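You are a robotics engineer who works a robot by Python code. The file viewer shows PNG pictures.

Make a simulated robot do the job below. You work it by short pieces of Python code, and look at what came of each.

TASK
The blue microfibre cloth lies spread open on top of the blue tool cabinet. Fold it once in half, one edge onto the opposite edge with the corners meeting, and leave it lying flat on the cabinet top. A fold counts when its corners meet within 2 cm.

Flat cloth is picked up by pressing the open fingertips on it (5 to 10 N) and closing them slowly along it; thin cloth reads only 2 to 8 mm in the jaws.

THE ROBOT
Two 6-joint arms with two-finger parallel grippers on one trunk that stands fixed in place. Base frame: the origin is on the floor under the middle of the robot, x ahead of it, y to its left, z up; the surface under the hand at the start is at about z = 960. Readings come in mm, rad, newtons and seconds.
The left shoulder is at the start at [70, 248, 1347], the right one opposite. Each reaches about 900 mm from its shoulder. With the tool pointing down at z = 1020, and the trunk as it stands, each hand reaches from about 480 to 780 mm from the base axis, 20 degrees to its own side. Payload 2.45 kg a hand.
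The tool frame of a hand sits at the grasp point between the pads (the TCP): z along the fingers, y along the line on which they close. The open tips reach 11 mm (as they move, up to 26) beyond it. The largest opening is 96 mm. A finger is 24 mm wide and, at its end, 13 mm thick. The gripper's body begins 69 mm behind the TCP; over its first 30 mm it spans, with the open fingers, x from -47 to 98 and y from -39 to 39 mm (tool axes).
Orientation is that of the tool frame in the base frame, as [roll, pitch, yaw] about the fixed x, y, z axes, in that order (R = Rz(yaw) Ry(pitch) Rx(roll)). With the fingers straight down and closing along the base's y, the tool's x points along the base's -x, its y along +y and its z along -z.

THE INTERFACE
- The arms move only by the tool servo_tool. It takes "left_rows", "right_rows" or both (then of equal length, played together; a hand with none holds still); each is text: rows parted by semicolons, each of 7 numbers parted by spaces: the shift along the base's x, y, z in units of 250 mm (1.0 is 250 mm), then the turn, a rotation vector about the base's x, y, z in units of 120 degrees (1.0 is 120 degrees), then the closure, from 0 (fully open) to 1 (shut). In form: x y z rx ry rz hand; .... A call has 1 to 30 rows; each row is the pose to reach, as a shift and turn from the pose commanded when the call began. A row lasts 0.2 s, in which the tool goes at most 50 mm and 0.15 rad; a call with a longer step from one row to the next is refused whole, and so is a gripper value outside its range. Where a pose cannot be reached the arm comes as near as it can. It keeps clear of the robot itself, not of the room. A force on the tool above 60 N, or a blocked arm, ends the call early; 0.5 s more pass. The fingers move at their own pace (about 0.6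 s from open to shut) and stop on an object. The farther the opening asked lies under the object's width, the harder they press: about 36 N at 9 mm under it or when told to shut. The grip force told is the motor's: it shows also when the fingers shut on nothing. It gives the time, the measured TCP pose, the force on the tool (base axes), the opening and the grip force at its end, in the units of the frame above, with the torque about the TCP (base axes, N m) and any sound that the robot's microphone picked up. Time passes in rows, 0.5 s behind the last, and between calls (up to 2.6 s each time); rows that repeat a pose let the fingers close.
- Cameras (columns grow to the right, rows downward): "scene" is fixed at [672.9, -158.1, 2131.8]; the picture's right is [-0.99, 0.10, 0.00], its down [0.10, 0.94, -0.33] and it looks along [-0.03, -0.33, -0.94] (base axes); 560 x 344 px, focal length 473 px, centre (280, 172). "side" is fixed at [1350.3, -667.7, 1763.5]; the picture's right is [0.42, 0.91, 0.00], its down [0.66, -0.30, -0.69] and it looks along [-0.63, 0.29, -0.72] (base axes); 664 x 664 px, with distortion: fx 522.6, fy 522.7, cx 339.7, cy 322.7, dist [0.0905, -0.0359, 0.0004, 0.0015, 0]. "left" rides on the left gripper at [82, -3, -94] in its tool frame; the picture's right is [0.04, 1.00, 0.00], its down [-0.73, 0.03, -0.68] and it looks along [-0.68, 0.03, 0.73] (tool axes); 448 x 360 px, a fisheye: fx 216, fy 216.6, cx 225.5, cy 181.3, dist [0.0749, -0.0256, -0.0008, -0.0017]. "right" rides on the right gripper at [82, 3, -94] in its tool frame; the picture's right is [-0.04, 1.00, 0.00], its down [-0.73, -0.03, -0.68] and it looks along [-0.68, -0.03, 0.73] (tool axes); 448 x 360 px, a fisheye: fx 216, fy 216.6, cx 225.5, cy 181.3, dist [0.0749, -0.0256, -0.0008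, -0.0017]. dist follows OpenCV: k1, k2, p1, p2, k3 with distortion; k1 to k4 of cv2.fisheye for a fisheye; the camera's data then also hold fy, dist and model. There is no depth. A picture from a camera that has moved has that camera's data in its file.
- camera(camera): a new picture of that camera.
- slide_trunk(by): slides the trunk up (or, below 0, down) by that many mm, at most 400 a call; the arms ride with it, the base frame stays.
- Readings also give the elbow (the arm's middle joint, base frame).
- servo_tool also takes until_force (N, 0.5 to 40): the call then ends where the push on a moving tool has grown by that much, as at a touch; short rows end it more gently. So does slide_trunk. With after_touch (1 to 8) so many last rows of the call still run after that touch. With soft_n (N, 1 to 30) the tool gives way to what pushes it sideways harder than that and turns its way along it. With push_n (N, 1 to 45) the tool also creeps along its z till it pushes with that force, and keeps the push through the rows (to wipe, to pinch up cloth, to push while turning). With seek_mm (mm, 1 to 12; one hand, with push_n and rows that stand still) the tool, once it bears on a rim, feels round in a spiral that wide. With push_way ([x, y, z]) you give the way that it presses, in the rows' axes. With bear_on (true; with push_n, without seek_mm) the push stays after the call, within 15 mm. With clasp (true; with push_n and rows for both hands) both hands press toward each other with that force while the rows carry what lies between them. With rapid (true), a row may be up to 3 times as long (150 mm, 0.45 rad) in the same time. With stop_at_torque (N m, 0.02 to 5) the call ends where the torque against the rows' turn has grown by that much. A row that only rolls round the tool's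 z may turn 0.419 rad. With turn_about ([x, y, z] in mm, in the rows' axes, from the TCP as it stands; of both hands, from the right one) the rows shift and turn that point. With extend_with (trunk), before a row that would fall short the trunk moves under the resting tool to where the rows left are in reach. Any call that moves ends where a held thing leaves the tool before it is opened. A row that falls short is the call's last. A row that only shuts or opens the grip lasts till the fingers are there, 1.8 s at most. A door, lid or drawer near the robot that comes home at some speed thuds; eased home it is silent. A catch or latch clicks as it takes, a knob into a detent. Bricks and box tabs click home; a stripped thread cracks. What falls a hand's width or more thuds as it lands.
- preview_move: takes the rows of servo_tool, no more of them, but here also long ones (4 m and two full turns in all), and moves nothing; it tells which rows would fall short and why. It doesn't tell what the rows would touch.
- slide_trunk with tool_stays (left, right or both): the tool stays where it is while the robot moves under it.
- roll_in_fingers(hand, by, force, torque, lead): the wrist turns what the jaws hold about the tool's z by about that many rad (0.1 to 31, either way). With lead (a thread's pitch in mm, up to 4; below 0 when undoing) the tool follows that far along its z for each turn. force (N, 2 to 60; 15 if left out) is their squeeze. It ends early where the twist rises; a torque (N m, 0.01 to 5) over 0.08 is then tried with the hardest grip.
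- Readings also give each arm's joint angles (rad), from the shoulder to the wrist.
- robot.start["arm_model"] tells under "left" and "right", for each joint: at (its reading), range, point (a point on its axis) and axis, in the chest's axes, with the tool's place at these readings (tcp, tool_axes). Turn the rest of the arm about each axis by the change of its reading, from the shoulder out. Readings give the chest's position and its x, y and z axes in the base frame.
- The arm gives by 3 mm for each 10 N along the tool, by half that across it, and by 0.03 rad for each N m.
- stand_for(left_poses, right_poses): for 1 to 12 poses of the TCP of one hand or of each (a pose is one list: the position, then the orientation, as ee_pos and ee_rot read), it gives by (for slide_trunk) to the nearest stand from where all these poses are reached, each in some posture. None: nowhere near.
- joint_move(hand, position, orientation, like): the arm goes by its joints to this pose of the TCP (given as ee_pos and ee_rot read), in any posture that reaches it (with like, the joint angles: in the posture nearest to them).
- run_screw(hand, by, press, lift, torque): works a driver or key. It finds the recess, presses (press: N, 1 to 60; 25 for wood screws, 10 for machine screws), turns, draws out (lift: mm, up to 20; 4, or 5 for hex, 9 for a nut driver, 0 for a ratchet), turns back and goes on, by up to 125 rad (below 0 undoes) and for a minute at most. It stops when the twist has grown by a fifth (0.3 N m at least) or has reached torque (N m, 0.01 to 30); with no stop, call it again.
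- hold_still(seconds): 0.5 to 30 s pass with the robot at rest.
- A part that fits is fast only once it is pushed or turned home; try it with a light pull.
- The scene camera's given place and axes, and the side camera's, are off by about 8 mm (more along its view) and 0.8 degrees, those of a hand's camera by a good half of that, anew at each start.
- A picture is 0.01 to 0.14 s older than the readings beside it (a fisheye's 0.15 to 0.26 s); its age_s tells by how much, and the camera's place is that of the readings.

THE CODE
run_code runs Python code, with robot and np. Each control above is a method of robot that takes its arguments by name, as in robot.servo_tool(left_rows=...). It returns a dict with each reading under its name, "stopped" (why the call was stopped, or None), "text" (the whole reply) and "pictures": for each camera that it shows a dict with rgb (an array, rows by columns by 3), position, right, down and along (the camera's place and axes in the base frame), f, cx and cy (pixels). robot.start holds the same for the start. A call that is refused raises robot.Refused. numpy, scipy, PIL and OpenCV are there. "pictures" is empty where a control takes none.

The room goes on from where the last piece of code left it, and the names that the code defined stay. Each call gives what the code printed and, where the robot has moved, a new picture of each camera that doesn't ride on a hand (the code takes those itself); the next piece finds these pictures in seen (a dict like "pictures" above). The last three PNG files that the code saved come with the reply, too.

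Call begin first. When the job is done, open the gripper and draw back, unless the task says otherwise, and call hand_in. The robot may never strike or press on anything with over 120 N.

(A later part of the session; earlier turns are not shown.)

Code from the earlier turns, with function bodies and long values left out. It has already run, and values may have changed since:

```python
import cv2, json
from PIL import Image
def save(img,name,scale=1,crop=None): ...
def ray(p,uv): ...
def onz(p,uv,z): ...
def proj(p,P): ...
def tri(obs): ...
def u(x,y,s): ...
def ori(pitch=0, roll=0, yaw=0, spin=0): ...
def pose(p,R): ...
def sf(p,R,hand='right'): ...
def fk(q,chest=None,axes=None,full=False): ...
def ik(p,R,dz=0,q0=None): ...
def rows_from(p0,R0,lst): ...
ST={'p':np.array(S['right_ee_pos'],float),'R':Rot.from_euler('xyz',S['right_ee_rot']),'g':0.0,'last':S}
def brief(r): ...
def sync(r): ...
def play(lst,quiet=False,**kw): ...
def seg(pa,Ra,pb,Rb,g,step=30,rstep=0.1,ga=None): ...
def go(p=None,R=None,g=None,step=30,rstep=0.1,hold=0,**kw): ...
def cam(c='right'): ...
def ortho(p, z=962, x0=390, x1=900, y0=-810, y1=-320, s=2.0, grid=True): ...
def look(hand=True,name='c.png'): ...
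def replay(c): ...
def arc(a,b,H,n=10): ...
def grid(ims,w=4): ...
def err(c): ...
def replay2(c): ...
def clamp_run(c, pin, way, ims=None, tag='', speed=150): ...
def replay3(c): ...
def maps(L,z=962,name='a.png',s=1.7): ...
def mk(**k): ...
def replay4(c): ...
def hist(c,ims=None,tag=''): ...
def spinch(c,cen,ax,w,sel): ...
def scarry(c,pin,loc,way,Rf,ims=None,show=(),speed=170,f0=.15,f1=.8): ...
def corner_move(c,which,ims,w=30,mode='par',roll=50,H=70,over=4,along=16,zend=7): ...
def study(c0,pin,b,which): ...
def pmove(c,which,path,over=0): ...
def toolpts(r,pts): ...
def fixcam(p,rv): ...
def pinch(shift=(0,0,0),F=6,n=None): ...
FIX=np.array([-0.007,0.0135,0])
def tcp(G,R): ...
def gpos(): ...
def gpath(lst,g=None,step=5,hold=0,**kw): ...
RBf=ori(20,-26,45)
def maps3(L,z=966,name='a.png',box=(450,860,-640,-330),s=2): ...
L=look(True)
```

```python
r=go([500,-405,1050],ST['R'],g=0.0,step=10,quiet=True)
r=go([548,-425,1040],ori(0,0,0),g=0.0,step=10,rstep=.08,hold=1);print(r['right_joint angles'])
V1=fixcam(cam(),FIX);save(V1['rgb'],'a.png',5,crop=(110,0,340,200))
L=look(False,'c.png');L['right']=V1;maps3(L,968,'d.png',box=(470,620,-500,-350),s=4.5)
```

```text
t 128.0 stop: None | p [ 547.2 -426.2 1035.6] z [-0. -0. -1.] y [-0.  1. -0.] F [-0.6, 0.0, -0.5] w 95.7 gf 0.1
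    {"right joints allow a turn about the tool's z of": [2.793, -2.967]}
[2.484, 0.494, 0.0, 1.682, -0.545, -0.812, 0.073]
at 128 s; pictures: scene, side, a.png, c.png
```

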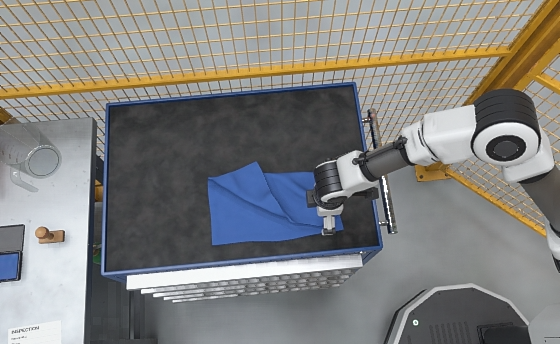

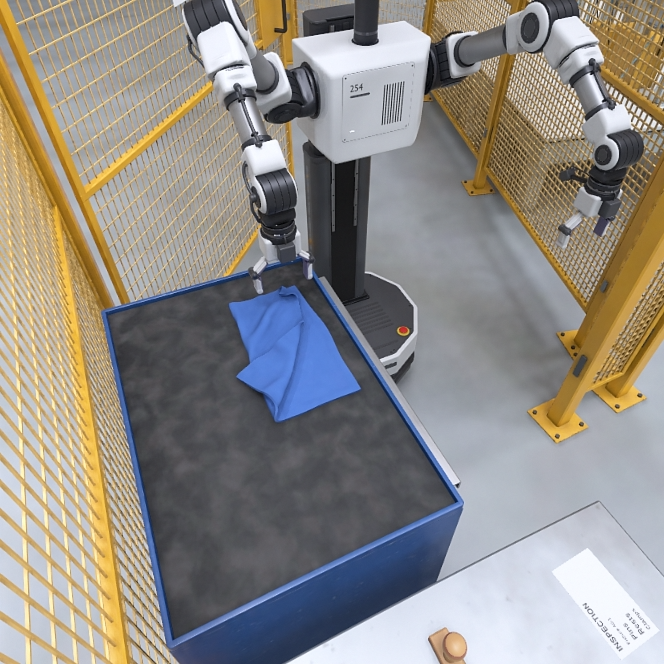

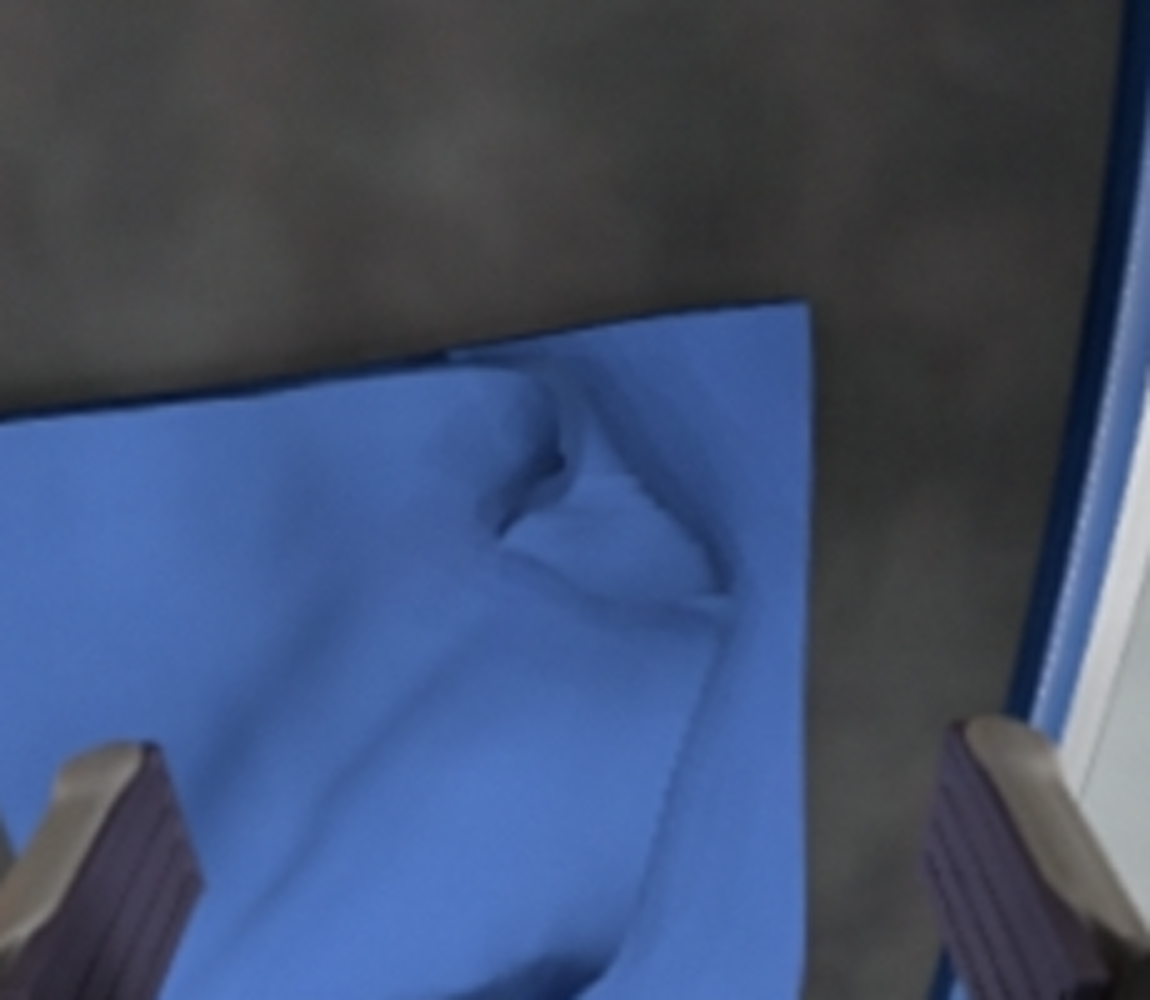

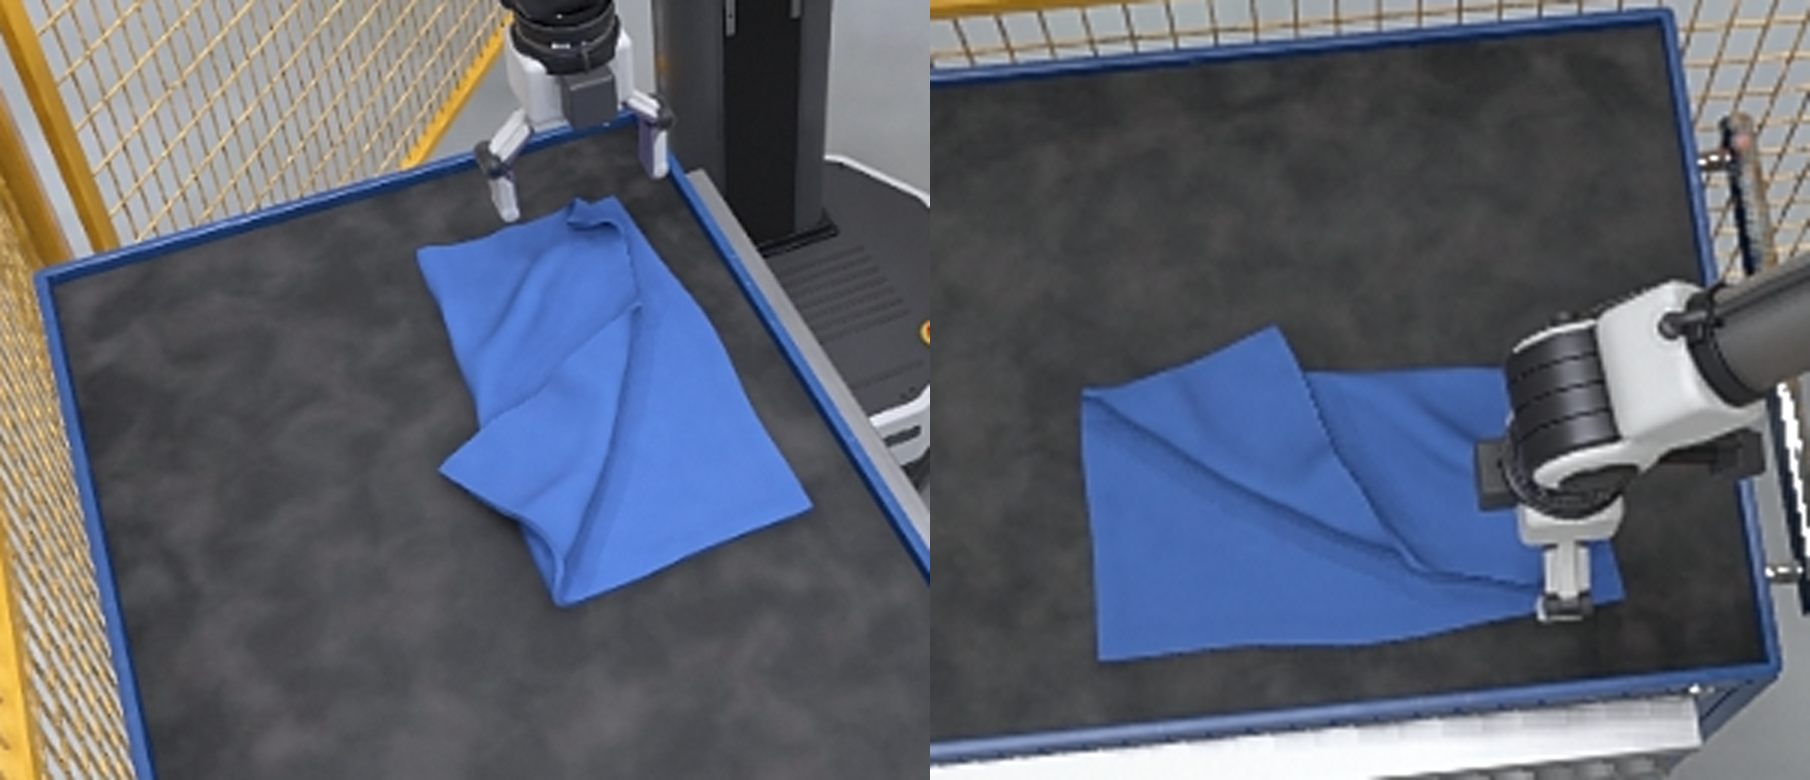

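```python
Rv=ori(35,0,0)
r=go([470,-420,1030],ori(20),step=12,rstep=.08,quiet=True)
r=go([505,-420,1020],Rv,step=12,rstep=.08,hold=1);print(r['right_joint angles'])
V2=fixcam(cam(),FIX);save(V2['rgb'],'a.png',7,crop=(150,60,310,190))
r=go([515,-420,1045],ori(15,0,0),step=12,rstep=.08,quiet=True)
print(robot.preview_move(right_rows=rows_from(ST['p'],ST['R'],[([525,-425,1030],ori(10,0,-45),0),([530,-428,1020],ori(15,0,-90),0)]))['text'])
r=go([530,-428,1022],ori(15,0,-90),step=12,rstep=.12,hold=1);print(r['right_joint angles'])
V3=fixcam(cam(),FIX);save(V3['rgb'],'b.png',7,crop=(150,40,310,170))
maps3({'side':L['side'],'scene':L['scene'],'right':V1},968,'d.png',box=(470,620,-500,-350),s=4.5)
```

```text
t 131.3 stop: None | p [ 506.2 -421.1 1014.1] z [ 0.57 -0.   -0.82] y [ 0.01  1.   -0.  ] F [-0.2, 0.3, -1.2] w 95.7 gf 0.1
    {"right joints allow a turn about the tool's z of": [1.571, -4.363]}
[2.737, 0.991, 0.0, 2.251, -2.189, -0.574, 1.358]
every row is in reach
t 136.3 stop: None | p [ 528.3 -428.5 1016.9] z [-0.   -0.26 -0.97] y [ 1. -0.  0.] F [0.2, -0.3, 0.3] w 95.7 gf 0.1
    {"right joints allow a turn about the tool's z of": [0.873, -4.887]}
[2.466, 0.4, 0.0, 1.829, -0.901, -0.74, 2.03]
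at 136 s; pictures: scene, side, a.png, b.png
```

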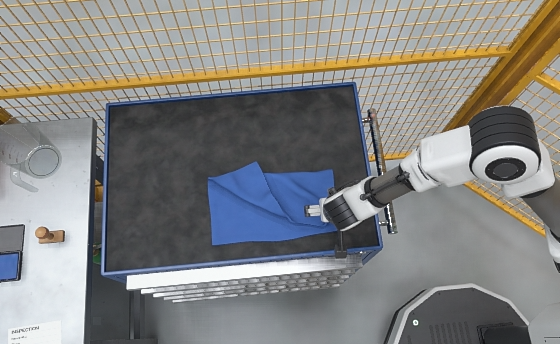

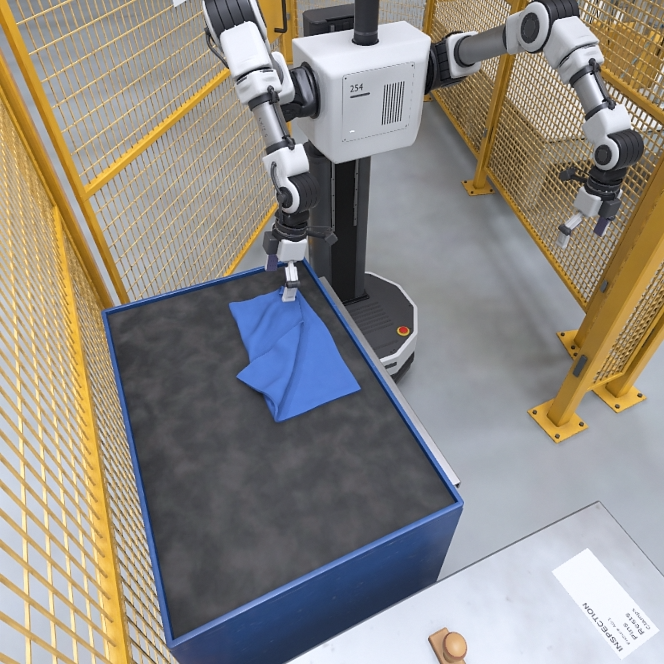

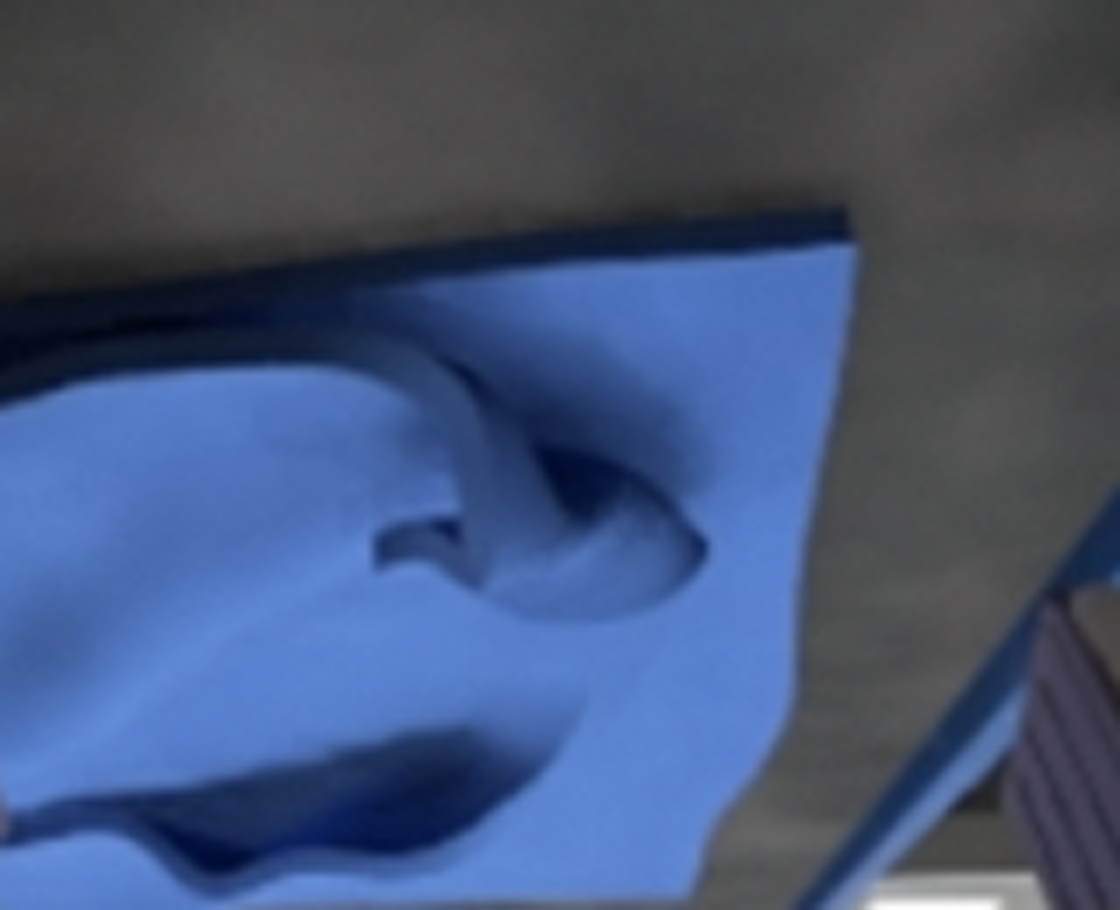

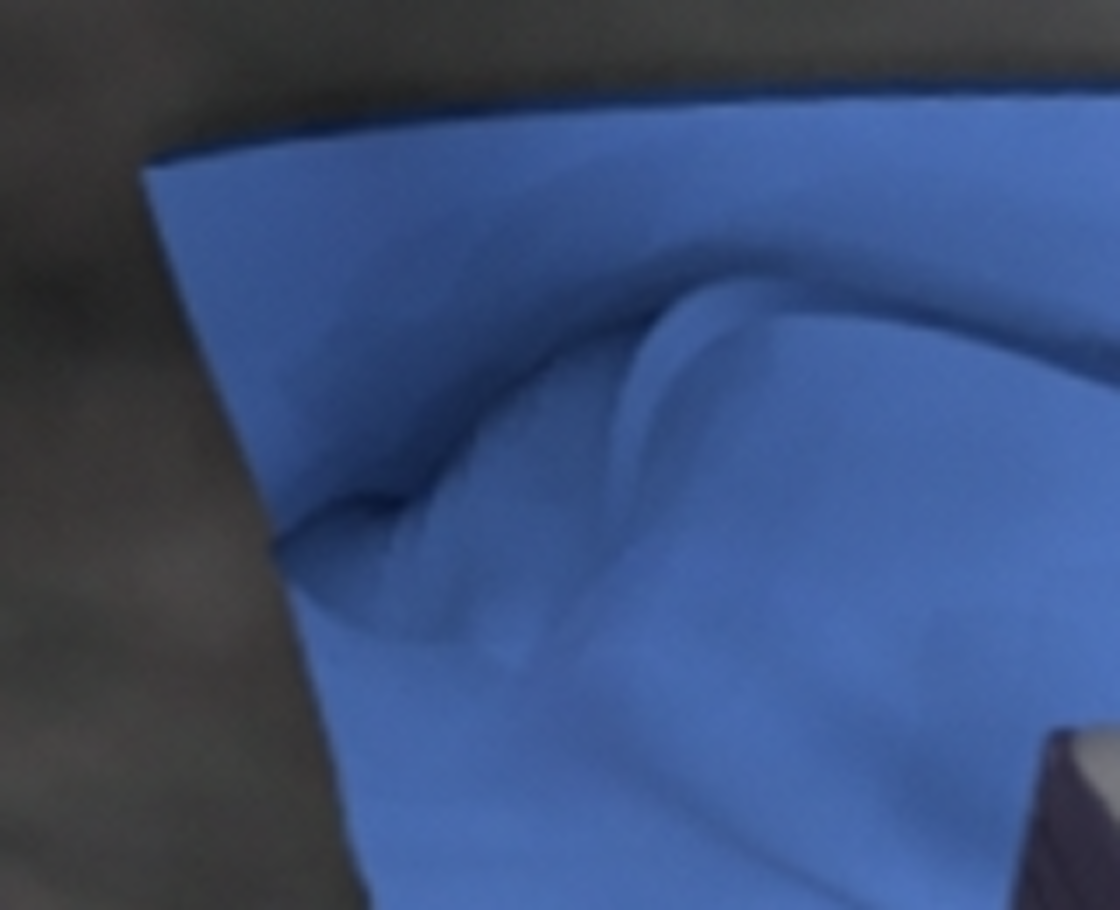

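```python
def cu(x,y,s,cx,cy): return ((x+.5)/s-.5+cx,(y+.5)/s-.5+cy)
f1=lambda x,y:(V1,cu(x,y,5,110,0));f2=lambda x,y:(V2,cu(x,y,7,150,60));f3=lambda x,y:(V3,cu(x,y,7,150,40))
print('base',tri([f1(808,303),f2(857,245),f3(143,172)]))
print('tip',tri([f1(500,543),f2(378,565),f3(525,672)]),tri([f1(500,543),f2(378,565)]))
print('far end',tri([f1(730,605),f2(708,550),f3(740,280)]))
print('near end',tri([f1(585,410),f2(520,480),f3(272,548)]))
print('top',tri([f1(590,490),f2(570,555),f3(400,625)]))
Image.fromarray(np.hstack([ortho(v,974,x0=480,x1=580,y0=-470,y1=-370,s=6) for v in (V1,V2,V3)])).save('a.png')
```

```text
base (array([ 499.68, -388.64,  963.86]), [1.3, 1.0, 2.0])
tip (array([ 530.66, -435.66,  981.35]), [1.4, 0.6, 1.4]) (array([ 532.49, -436.11,  980.54]), [0.4, 0.4])
far end (array([ 549.48, -398.86,  971.13]), [1.0, 1.6, 1.7])
near end (array([ 509.56, -420.44,  981.55]), [3.4, 0.8, 4.1])
top (array([ 519.78, -419.69,  987.58]), [3.2, 3.8, 1.7])
at 136 s; pictures: a.png
```

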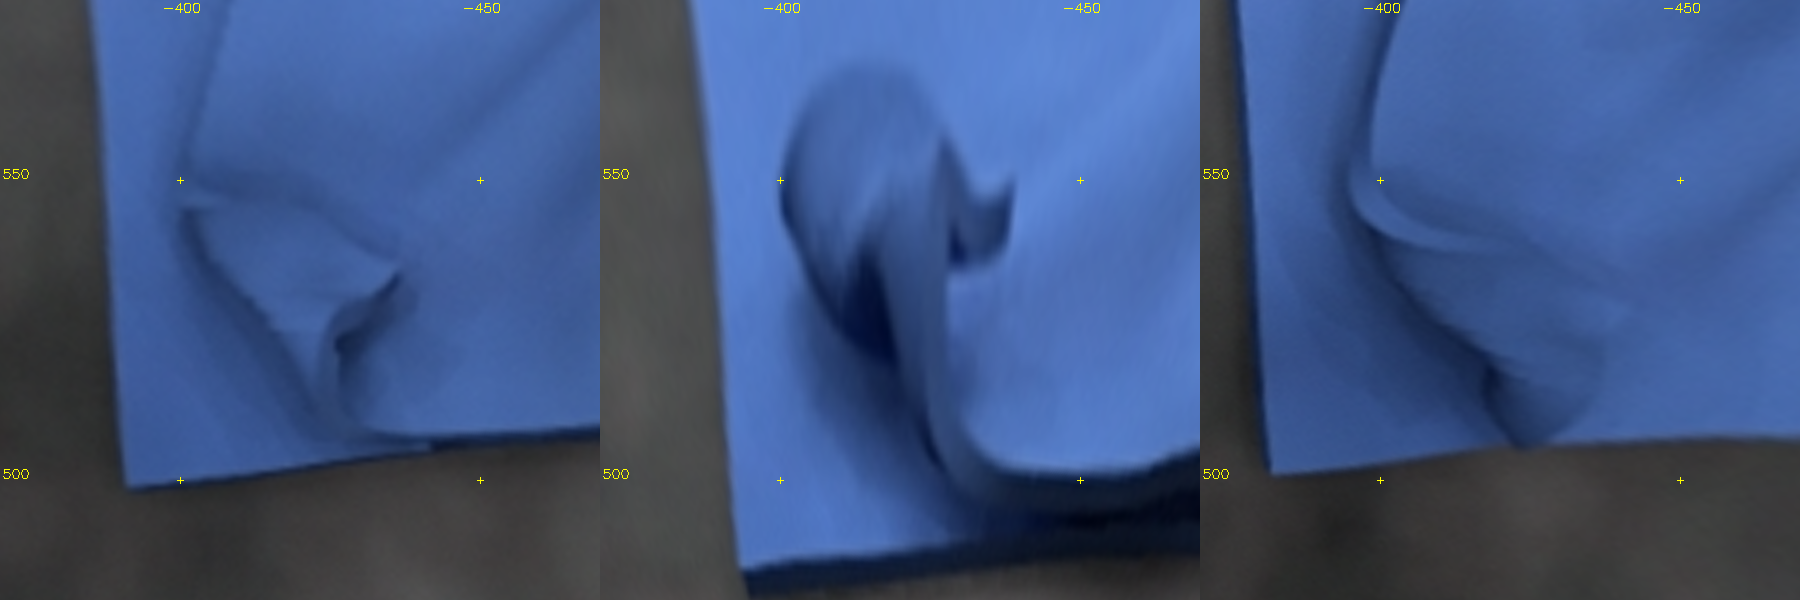

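```python
sync(ST['last'])
def ext(w): return 26-(58-np.sqrt(58**2-(w/2-9)**2))
W=60;gW=1-W/96
nB=np.array([-.54,.84,0]);RS=ori(0,22,33)
PAD=np.array([0,-W/2,ext(W)])
T0=np.array([530,-436.5,0])
def sw(s,z,T=T0,n=nB,R=RS): return T+n*s+[0,0,z]-R.apply(PAD)
print(robot.preview_move(right_rows=rows_from(ST['p'],ST['R'],[([530,-428,1050],ori(5,0,-30),0),(sw(-12,1010),RS,gW),(sw(-12,974),RS,gW),(sw(70,970),RS,gW)]))['text'])
r=go([530,-428,1055],ori(5,0,-70),step=15,rstep=.12,quiet=True)
r=go(sw(-14,1020),RS,g=gW,step=15,rstep=.12,quiet=True)
r=go(sw(-13,985),RS,step=6,hold=1);print(toolpts(r,PAD),r['right_joint angles'])
save(cam()['rgb'],'a.png',6,crop=(130,40,320,200))
save(cam('side')['rgb'],'b.png',7,crop=(215,230,345,350))
```

```text
every row is in reach
t 142.8 stop: None | p [ 528.2 -430.6 1016.9] z [-0.21  0.31 -0.93] y [-0.5   0.78  0.38] F [0.0, 0.4, -0.5] w 59.9 gf 0.0
    {"right joints allow a turn about the tool's z of": [3.84, -2.094]}
[ 538.7  -447.03  985.17] [2.349, 0.597, 0.0, 1.471, -0.209, -1.122, -0.836]
at 143 s; pictures: scene, side, a.png, b.png
```

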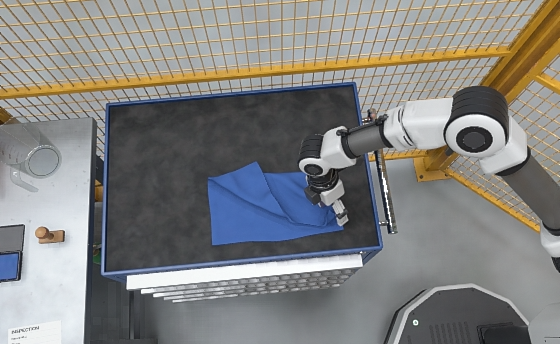

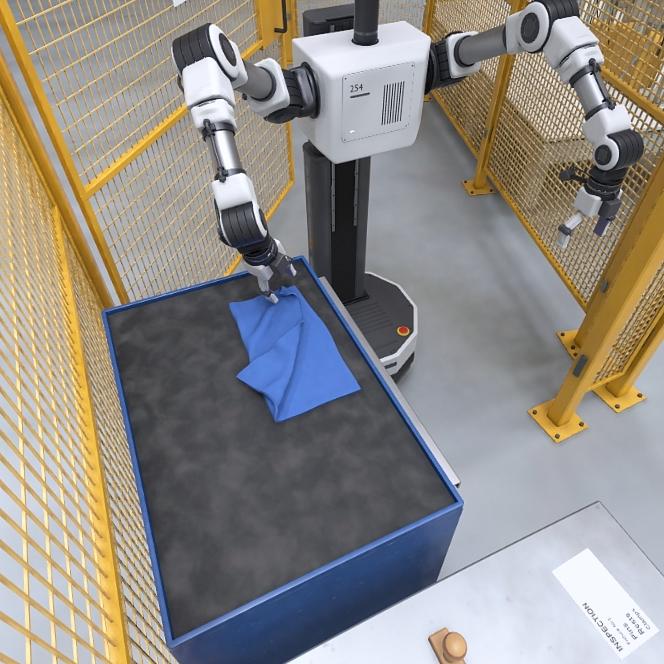

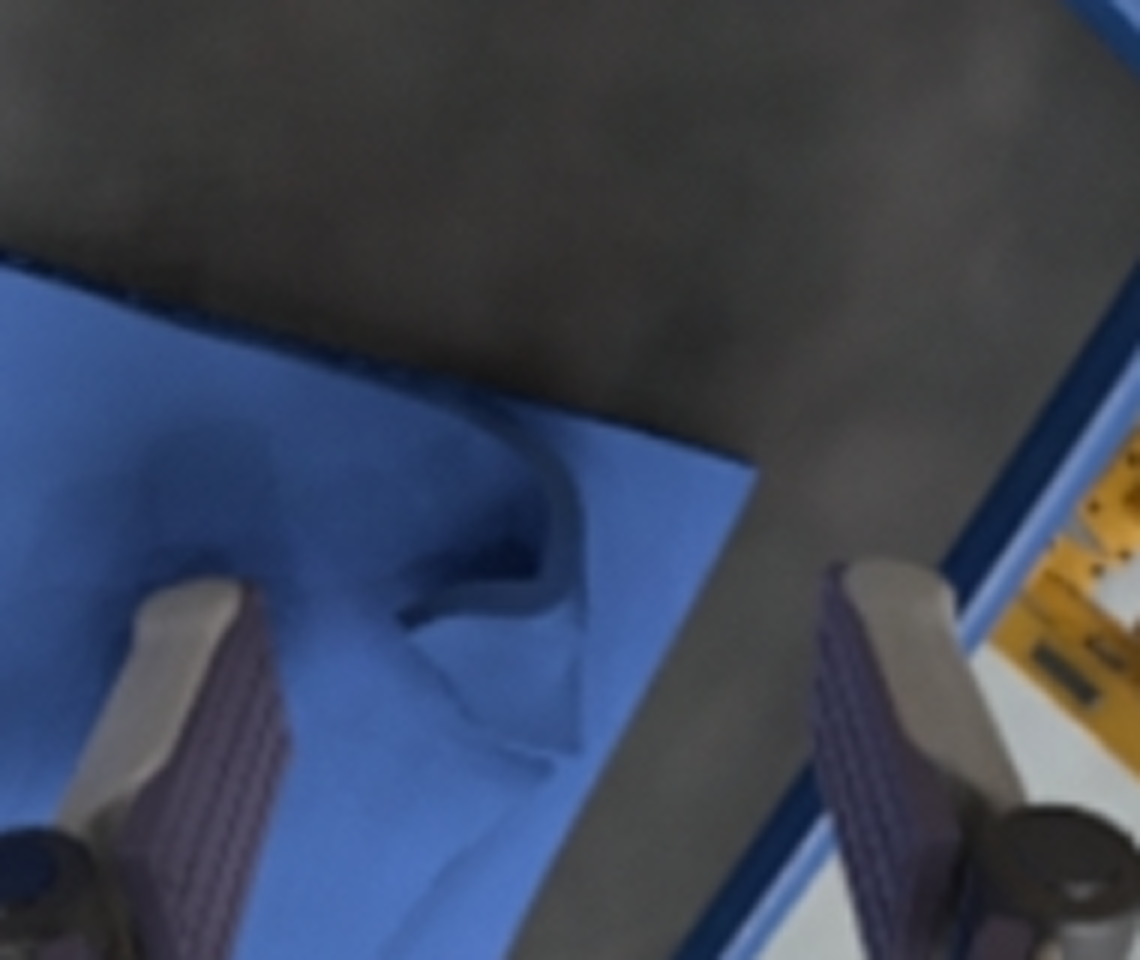

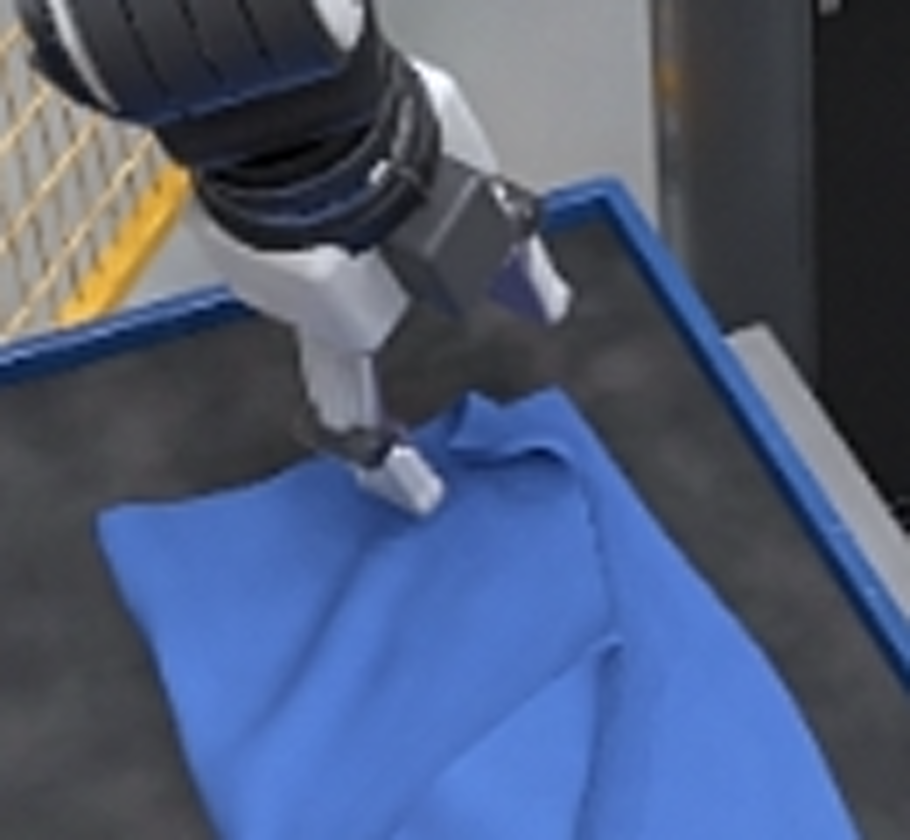

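```python
def snap(): return cv2.resize(cam()['rgb'][70:190,150:290],None,fx=4.5,fy=4.5,interpolation=cv2.INTER_CUBIC)
def snap2(box=(245,260,335,337),f=7): return cv2.resize(cam('side')['rgb'][box[1]:box[3],box[0]:box[2]],(630,540),interpolation=cv2.INTER_CUBIC)
def sweep(pts,step=3,**kw):
    l=[];p=ST['p']
    for s_,z in pts:
        q=sw(s_,z,**kw);l+=seg(p,ST['R'],q,ST['R'],ST['g'],step);p=q
    r=play(l+[l[-1]],quiet=True);print(toolpts(r,PAD),r['right_wrist_force'],r['stopped']);return np.vstack([snap(),snap2()])
ims=[sweep([(-13,974)]),sweep([(1,974)]),sweep([(5,977),(8,982)])]
Image.fromarray(np.hstack(ims)).save('a.png')
```

```text
[ 537.47 -448.48  974.73] [0.0, -0.1, 0.4] None
[ 530.6  -435.43  975.37] [-0.8, 0.4, 0.3] None
[ 526.1  -431.03  982.57] [0.5, 0.5, 1.0] None
at 147 s; pictures: scene, side, a.png
```

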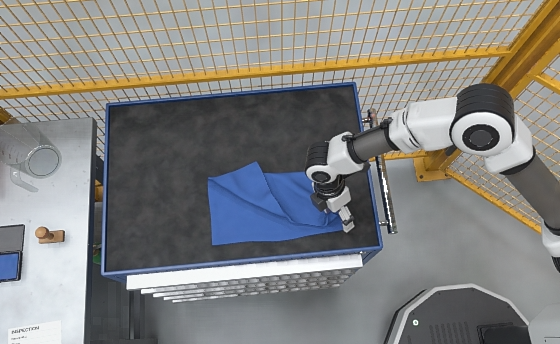

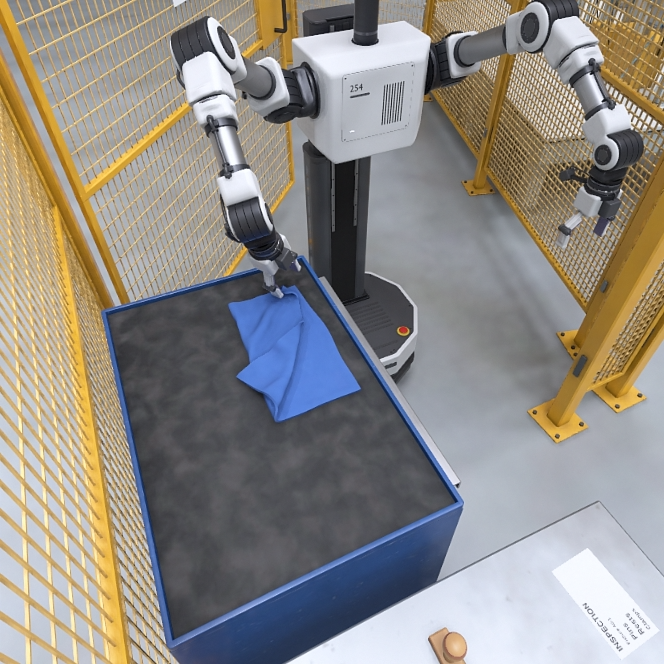

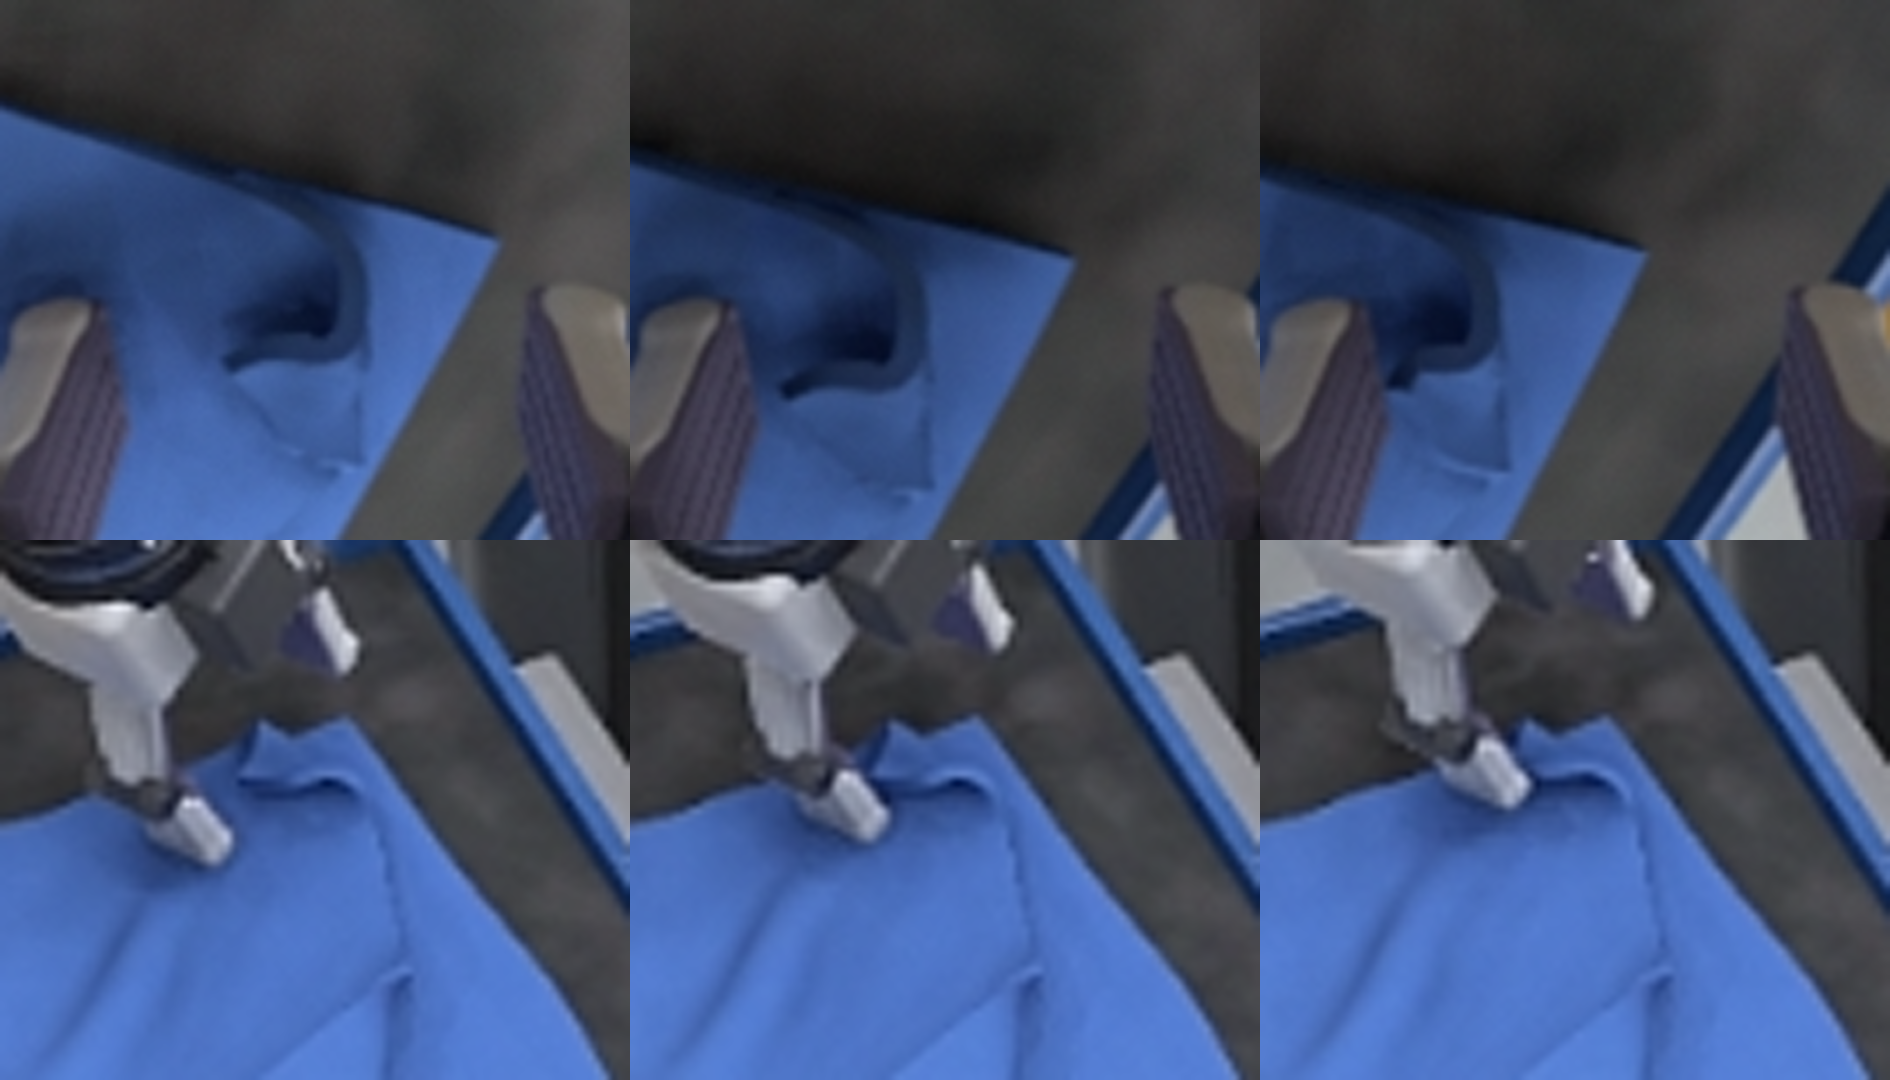

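```python
ims=[sweep([(-3,982),(-4,971.5)]),sweep([(7,971.5)]),sweep([(9,974),(11,979)])]
Image.fromarray(np.hstack(ims)).save('a.png')
```

```text
[ 533.12 -440.34  973.13] [-0.2, -0.2, 0.4] None
[ 526.8  -430.94  972.91] [0.2, 0.2, 0.2] None
[ 524.5  -426.9   981.69] [0.3, -0.3, 0.1] None
at 151 s; pictures: scene, side, a.png
```

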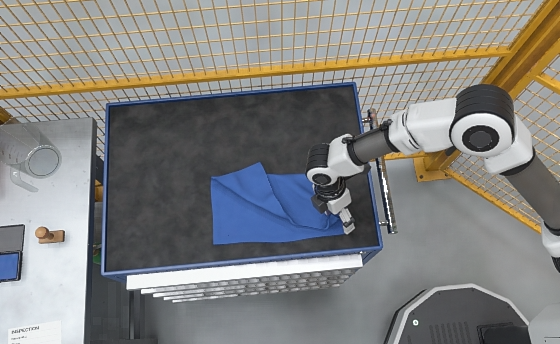

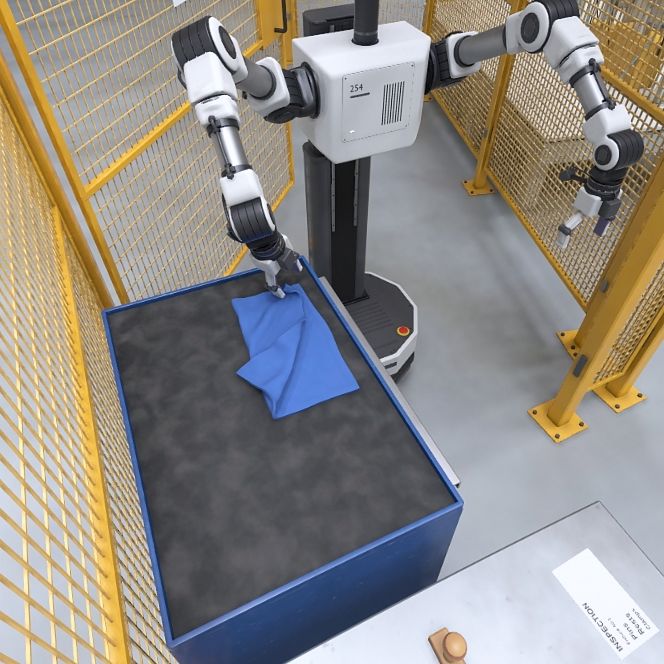

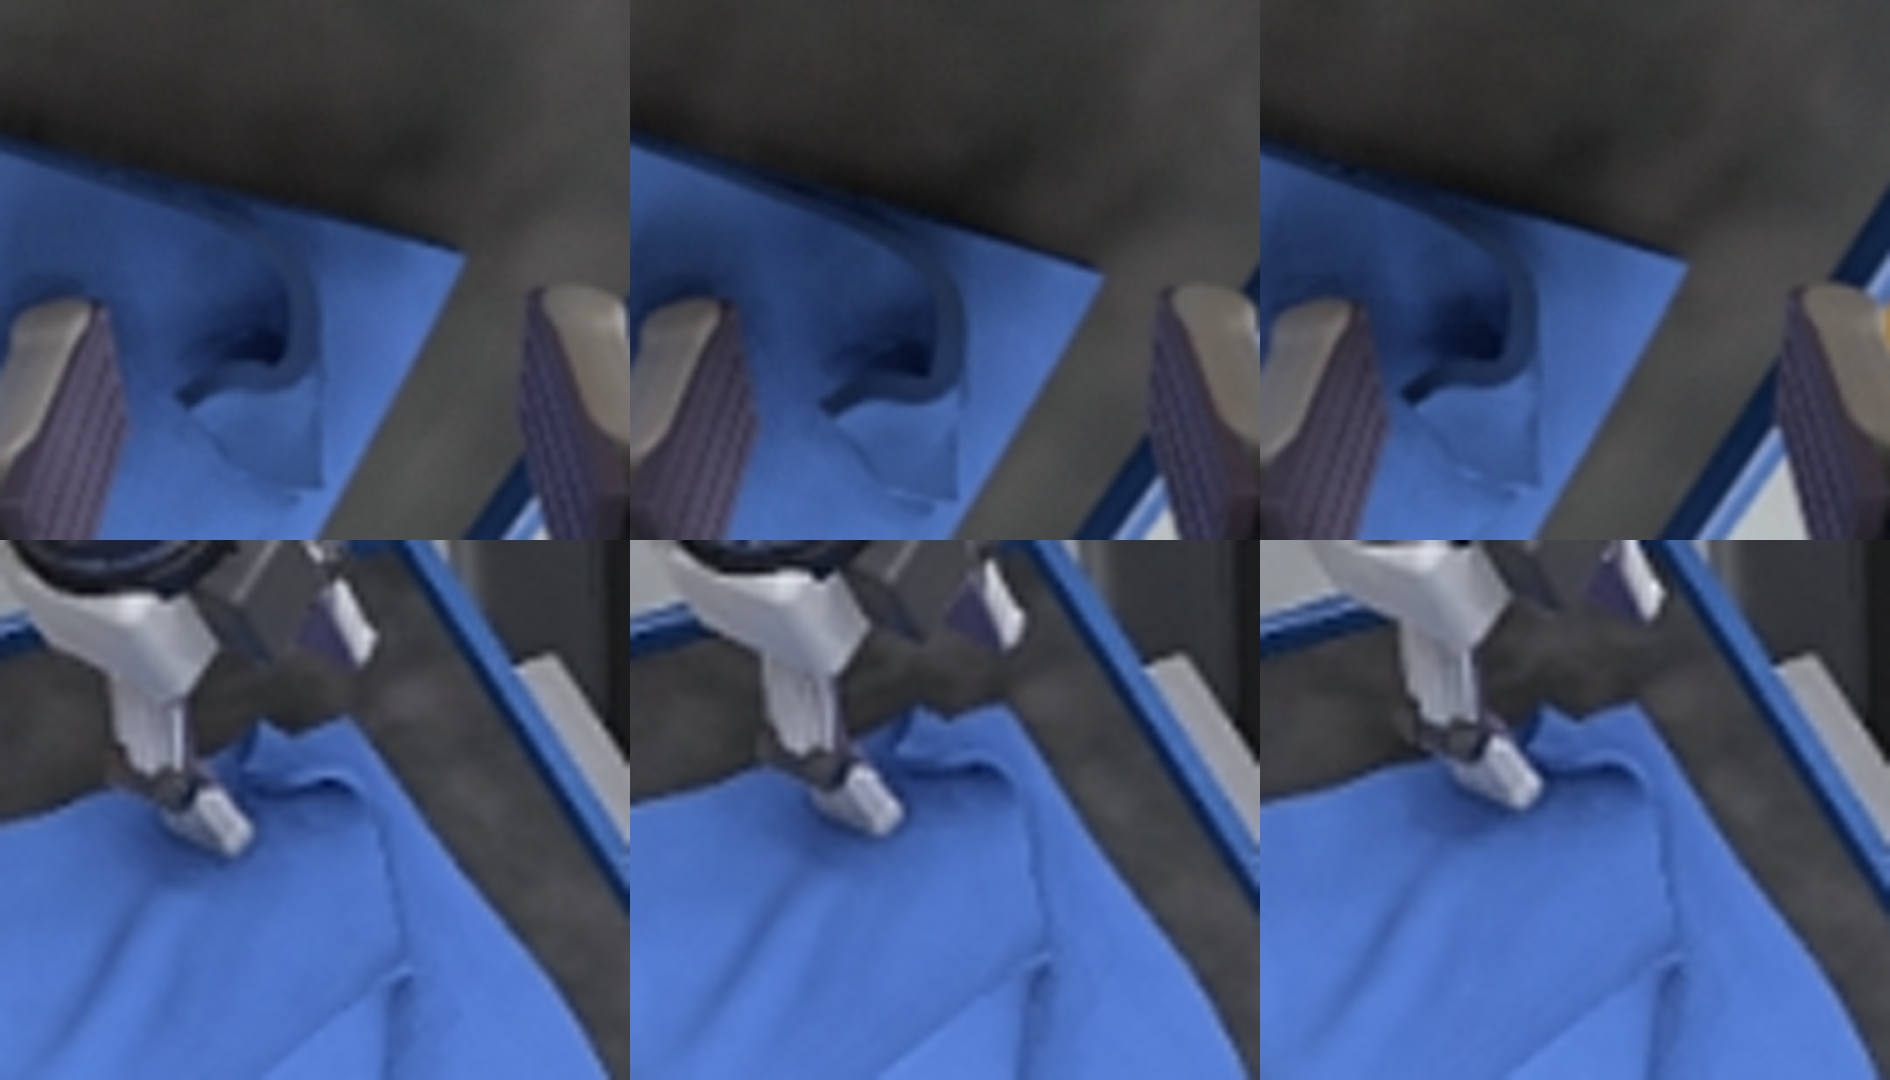

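```python
Va=fixcam(cam(),FIX)
r=go(sw(3,990),step=4,quiet=True)
RS=ori(0,4,33)
r=go(sw(0,995,R=RS),RS,step=4,rstep=.06,hold=1);print(toolpts(r,PAD))
Vb=fixcam(cam(),FIX);Vc=cam('side')
Image.fromarray(np.hstack([cv2.resize(v['rgb'][70:190,150:290],None,fx=6,fy=6,interpolation=cv2.INTER_CUBIC) for v in (Va,Vb)])).save('a.png')
save(Vc['rgb'],'b.png',10,crop=(245,260,335,337))
```

```text
t 153.4 stop: None | p [ 514.5 -412.8 1020.1] z [-0.04  0.06 -1.  ] y [-0.55  0.83  0.07] F [0.9, 0.4, -0.6] w 59.9 gf 0.0
    {"right joints allow a turn about the tool's z of": [3.491, -2.443]}
[ 530.07 -436.52  995.97]
at 153 s; pictures: scene, side, a.png, b.png
```

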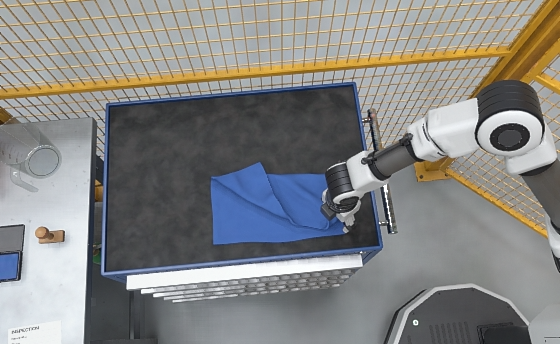

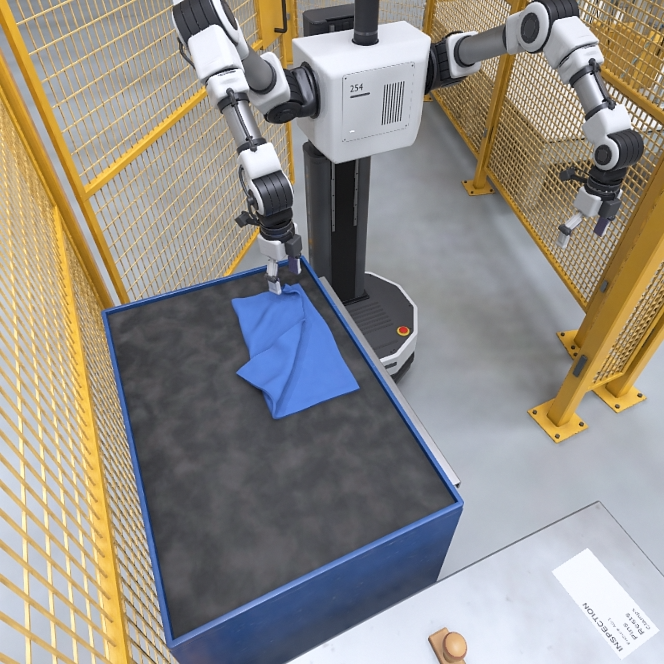

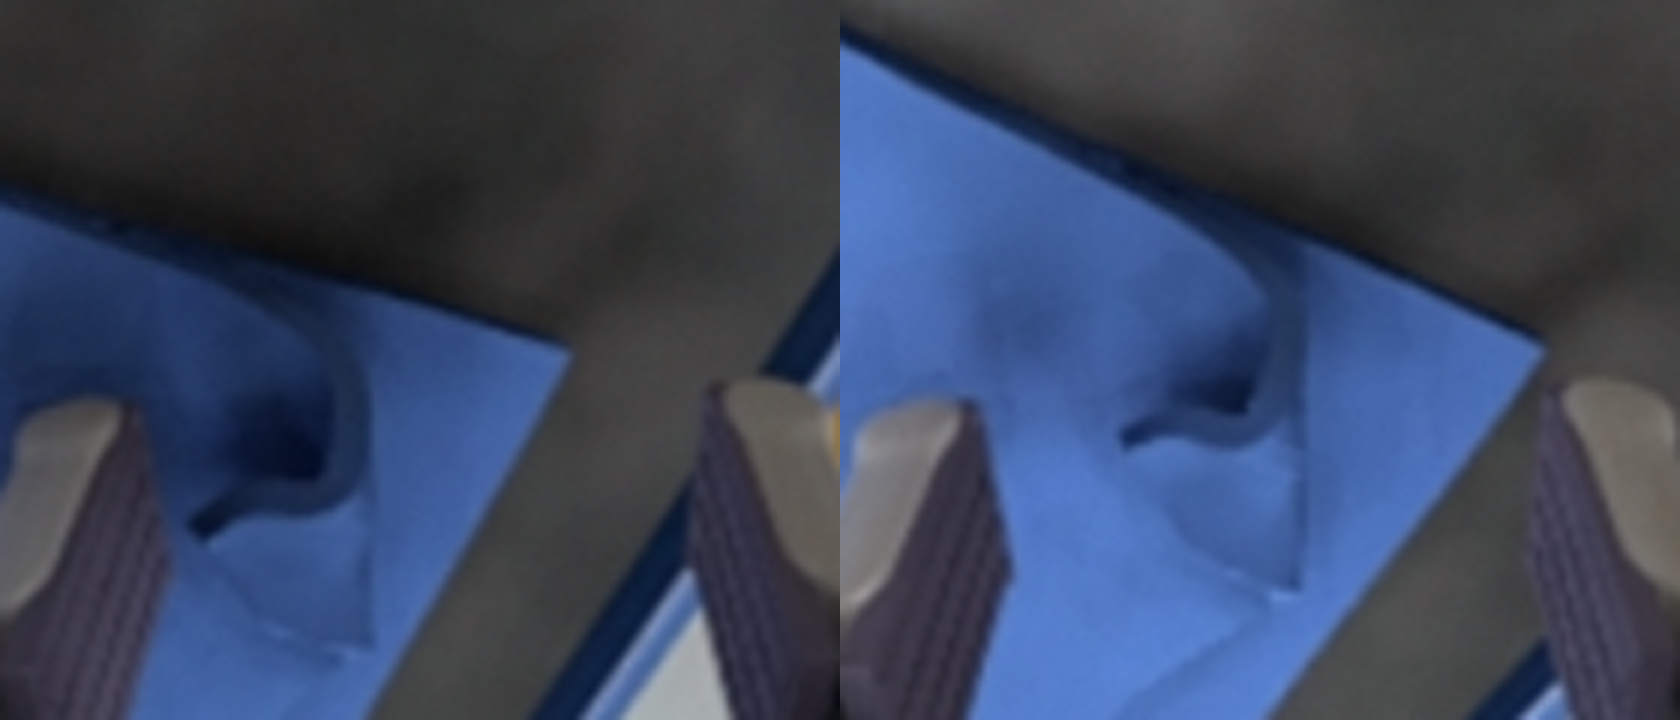

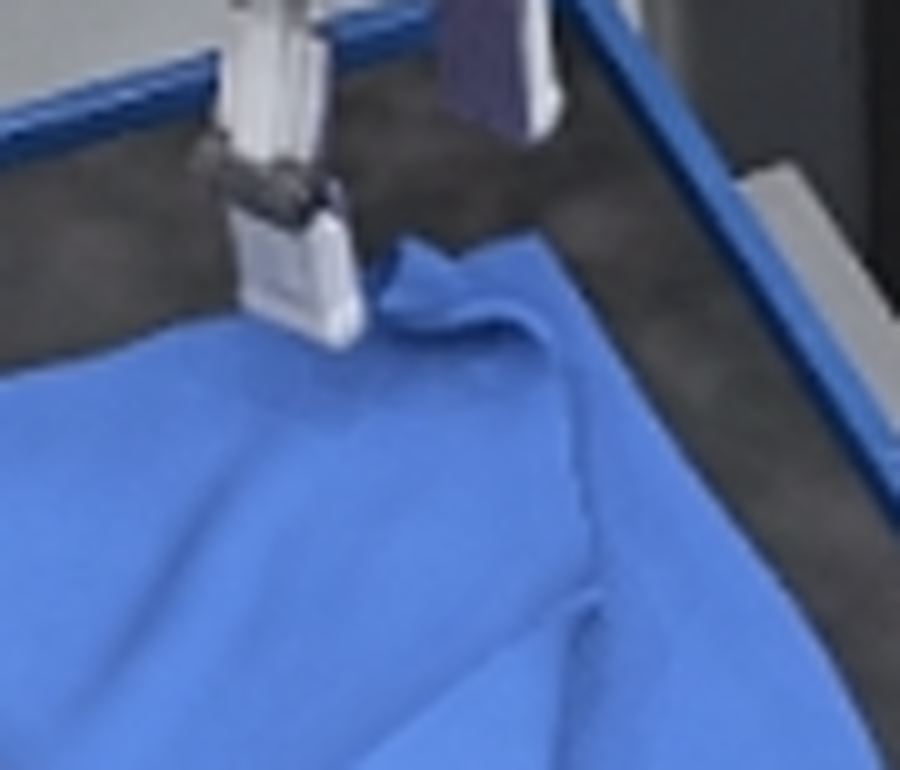

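```python
oa=lambda x,y:(Va,cu(x,y,6,150,70));ob=lambda x,y:(Vb,cu(x-840,y,6,150,70));oc=lambda x,y:(Vc,cu(x,y,10,245,260))
X,e=tri([oa(200,535),ob(1125,445)]);print('tip',X,e,(X-T0)@nB, tri([oa(200,535),ob(1125,445),oc(383,305)]))
print('base',tri([oa(572,350),ob(1546,350)]),tri([oa(572,350),ob(1546,350),oc(535,235)]))
ims=[sweep([(2,980),(4,972)],R=RS),sweep([(12,972)],R=RS)]
Image.fromarray(np.hstack(ims)).save('a.png')
```

```text
tip [ 522.37 -426.75  989.43] [0.4, 0.4] 12.313999911845517 (array([ 526.85, -424.31,  981.4 ]), [1.6, 0.4, 1.3])
base (array([ 493.95, -382.39,  971.82]), [0.0, 0.0]) (array([ 496.99, -377.06,  961.51]), [2.3, 0.4, 2.5])
[ 527.64 -434.08  973.32] [-0.1, 0.1, 0.9] None
[ 526.44 -426.88  973.92] [-0.7, -0.2, 0.0] None
at 157 s; pictures: scene, side, a.png
```

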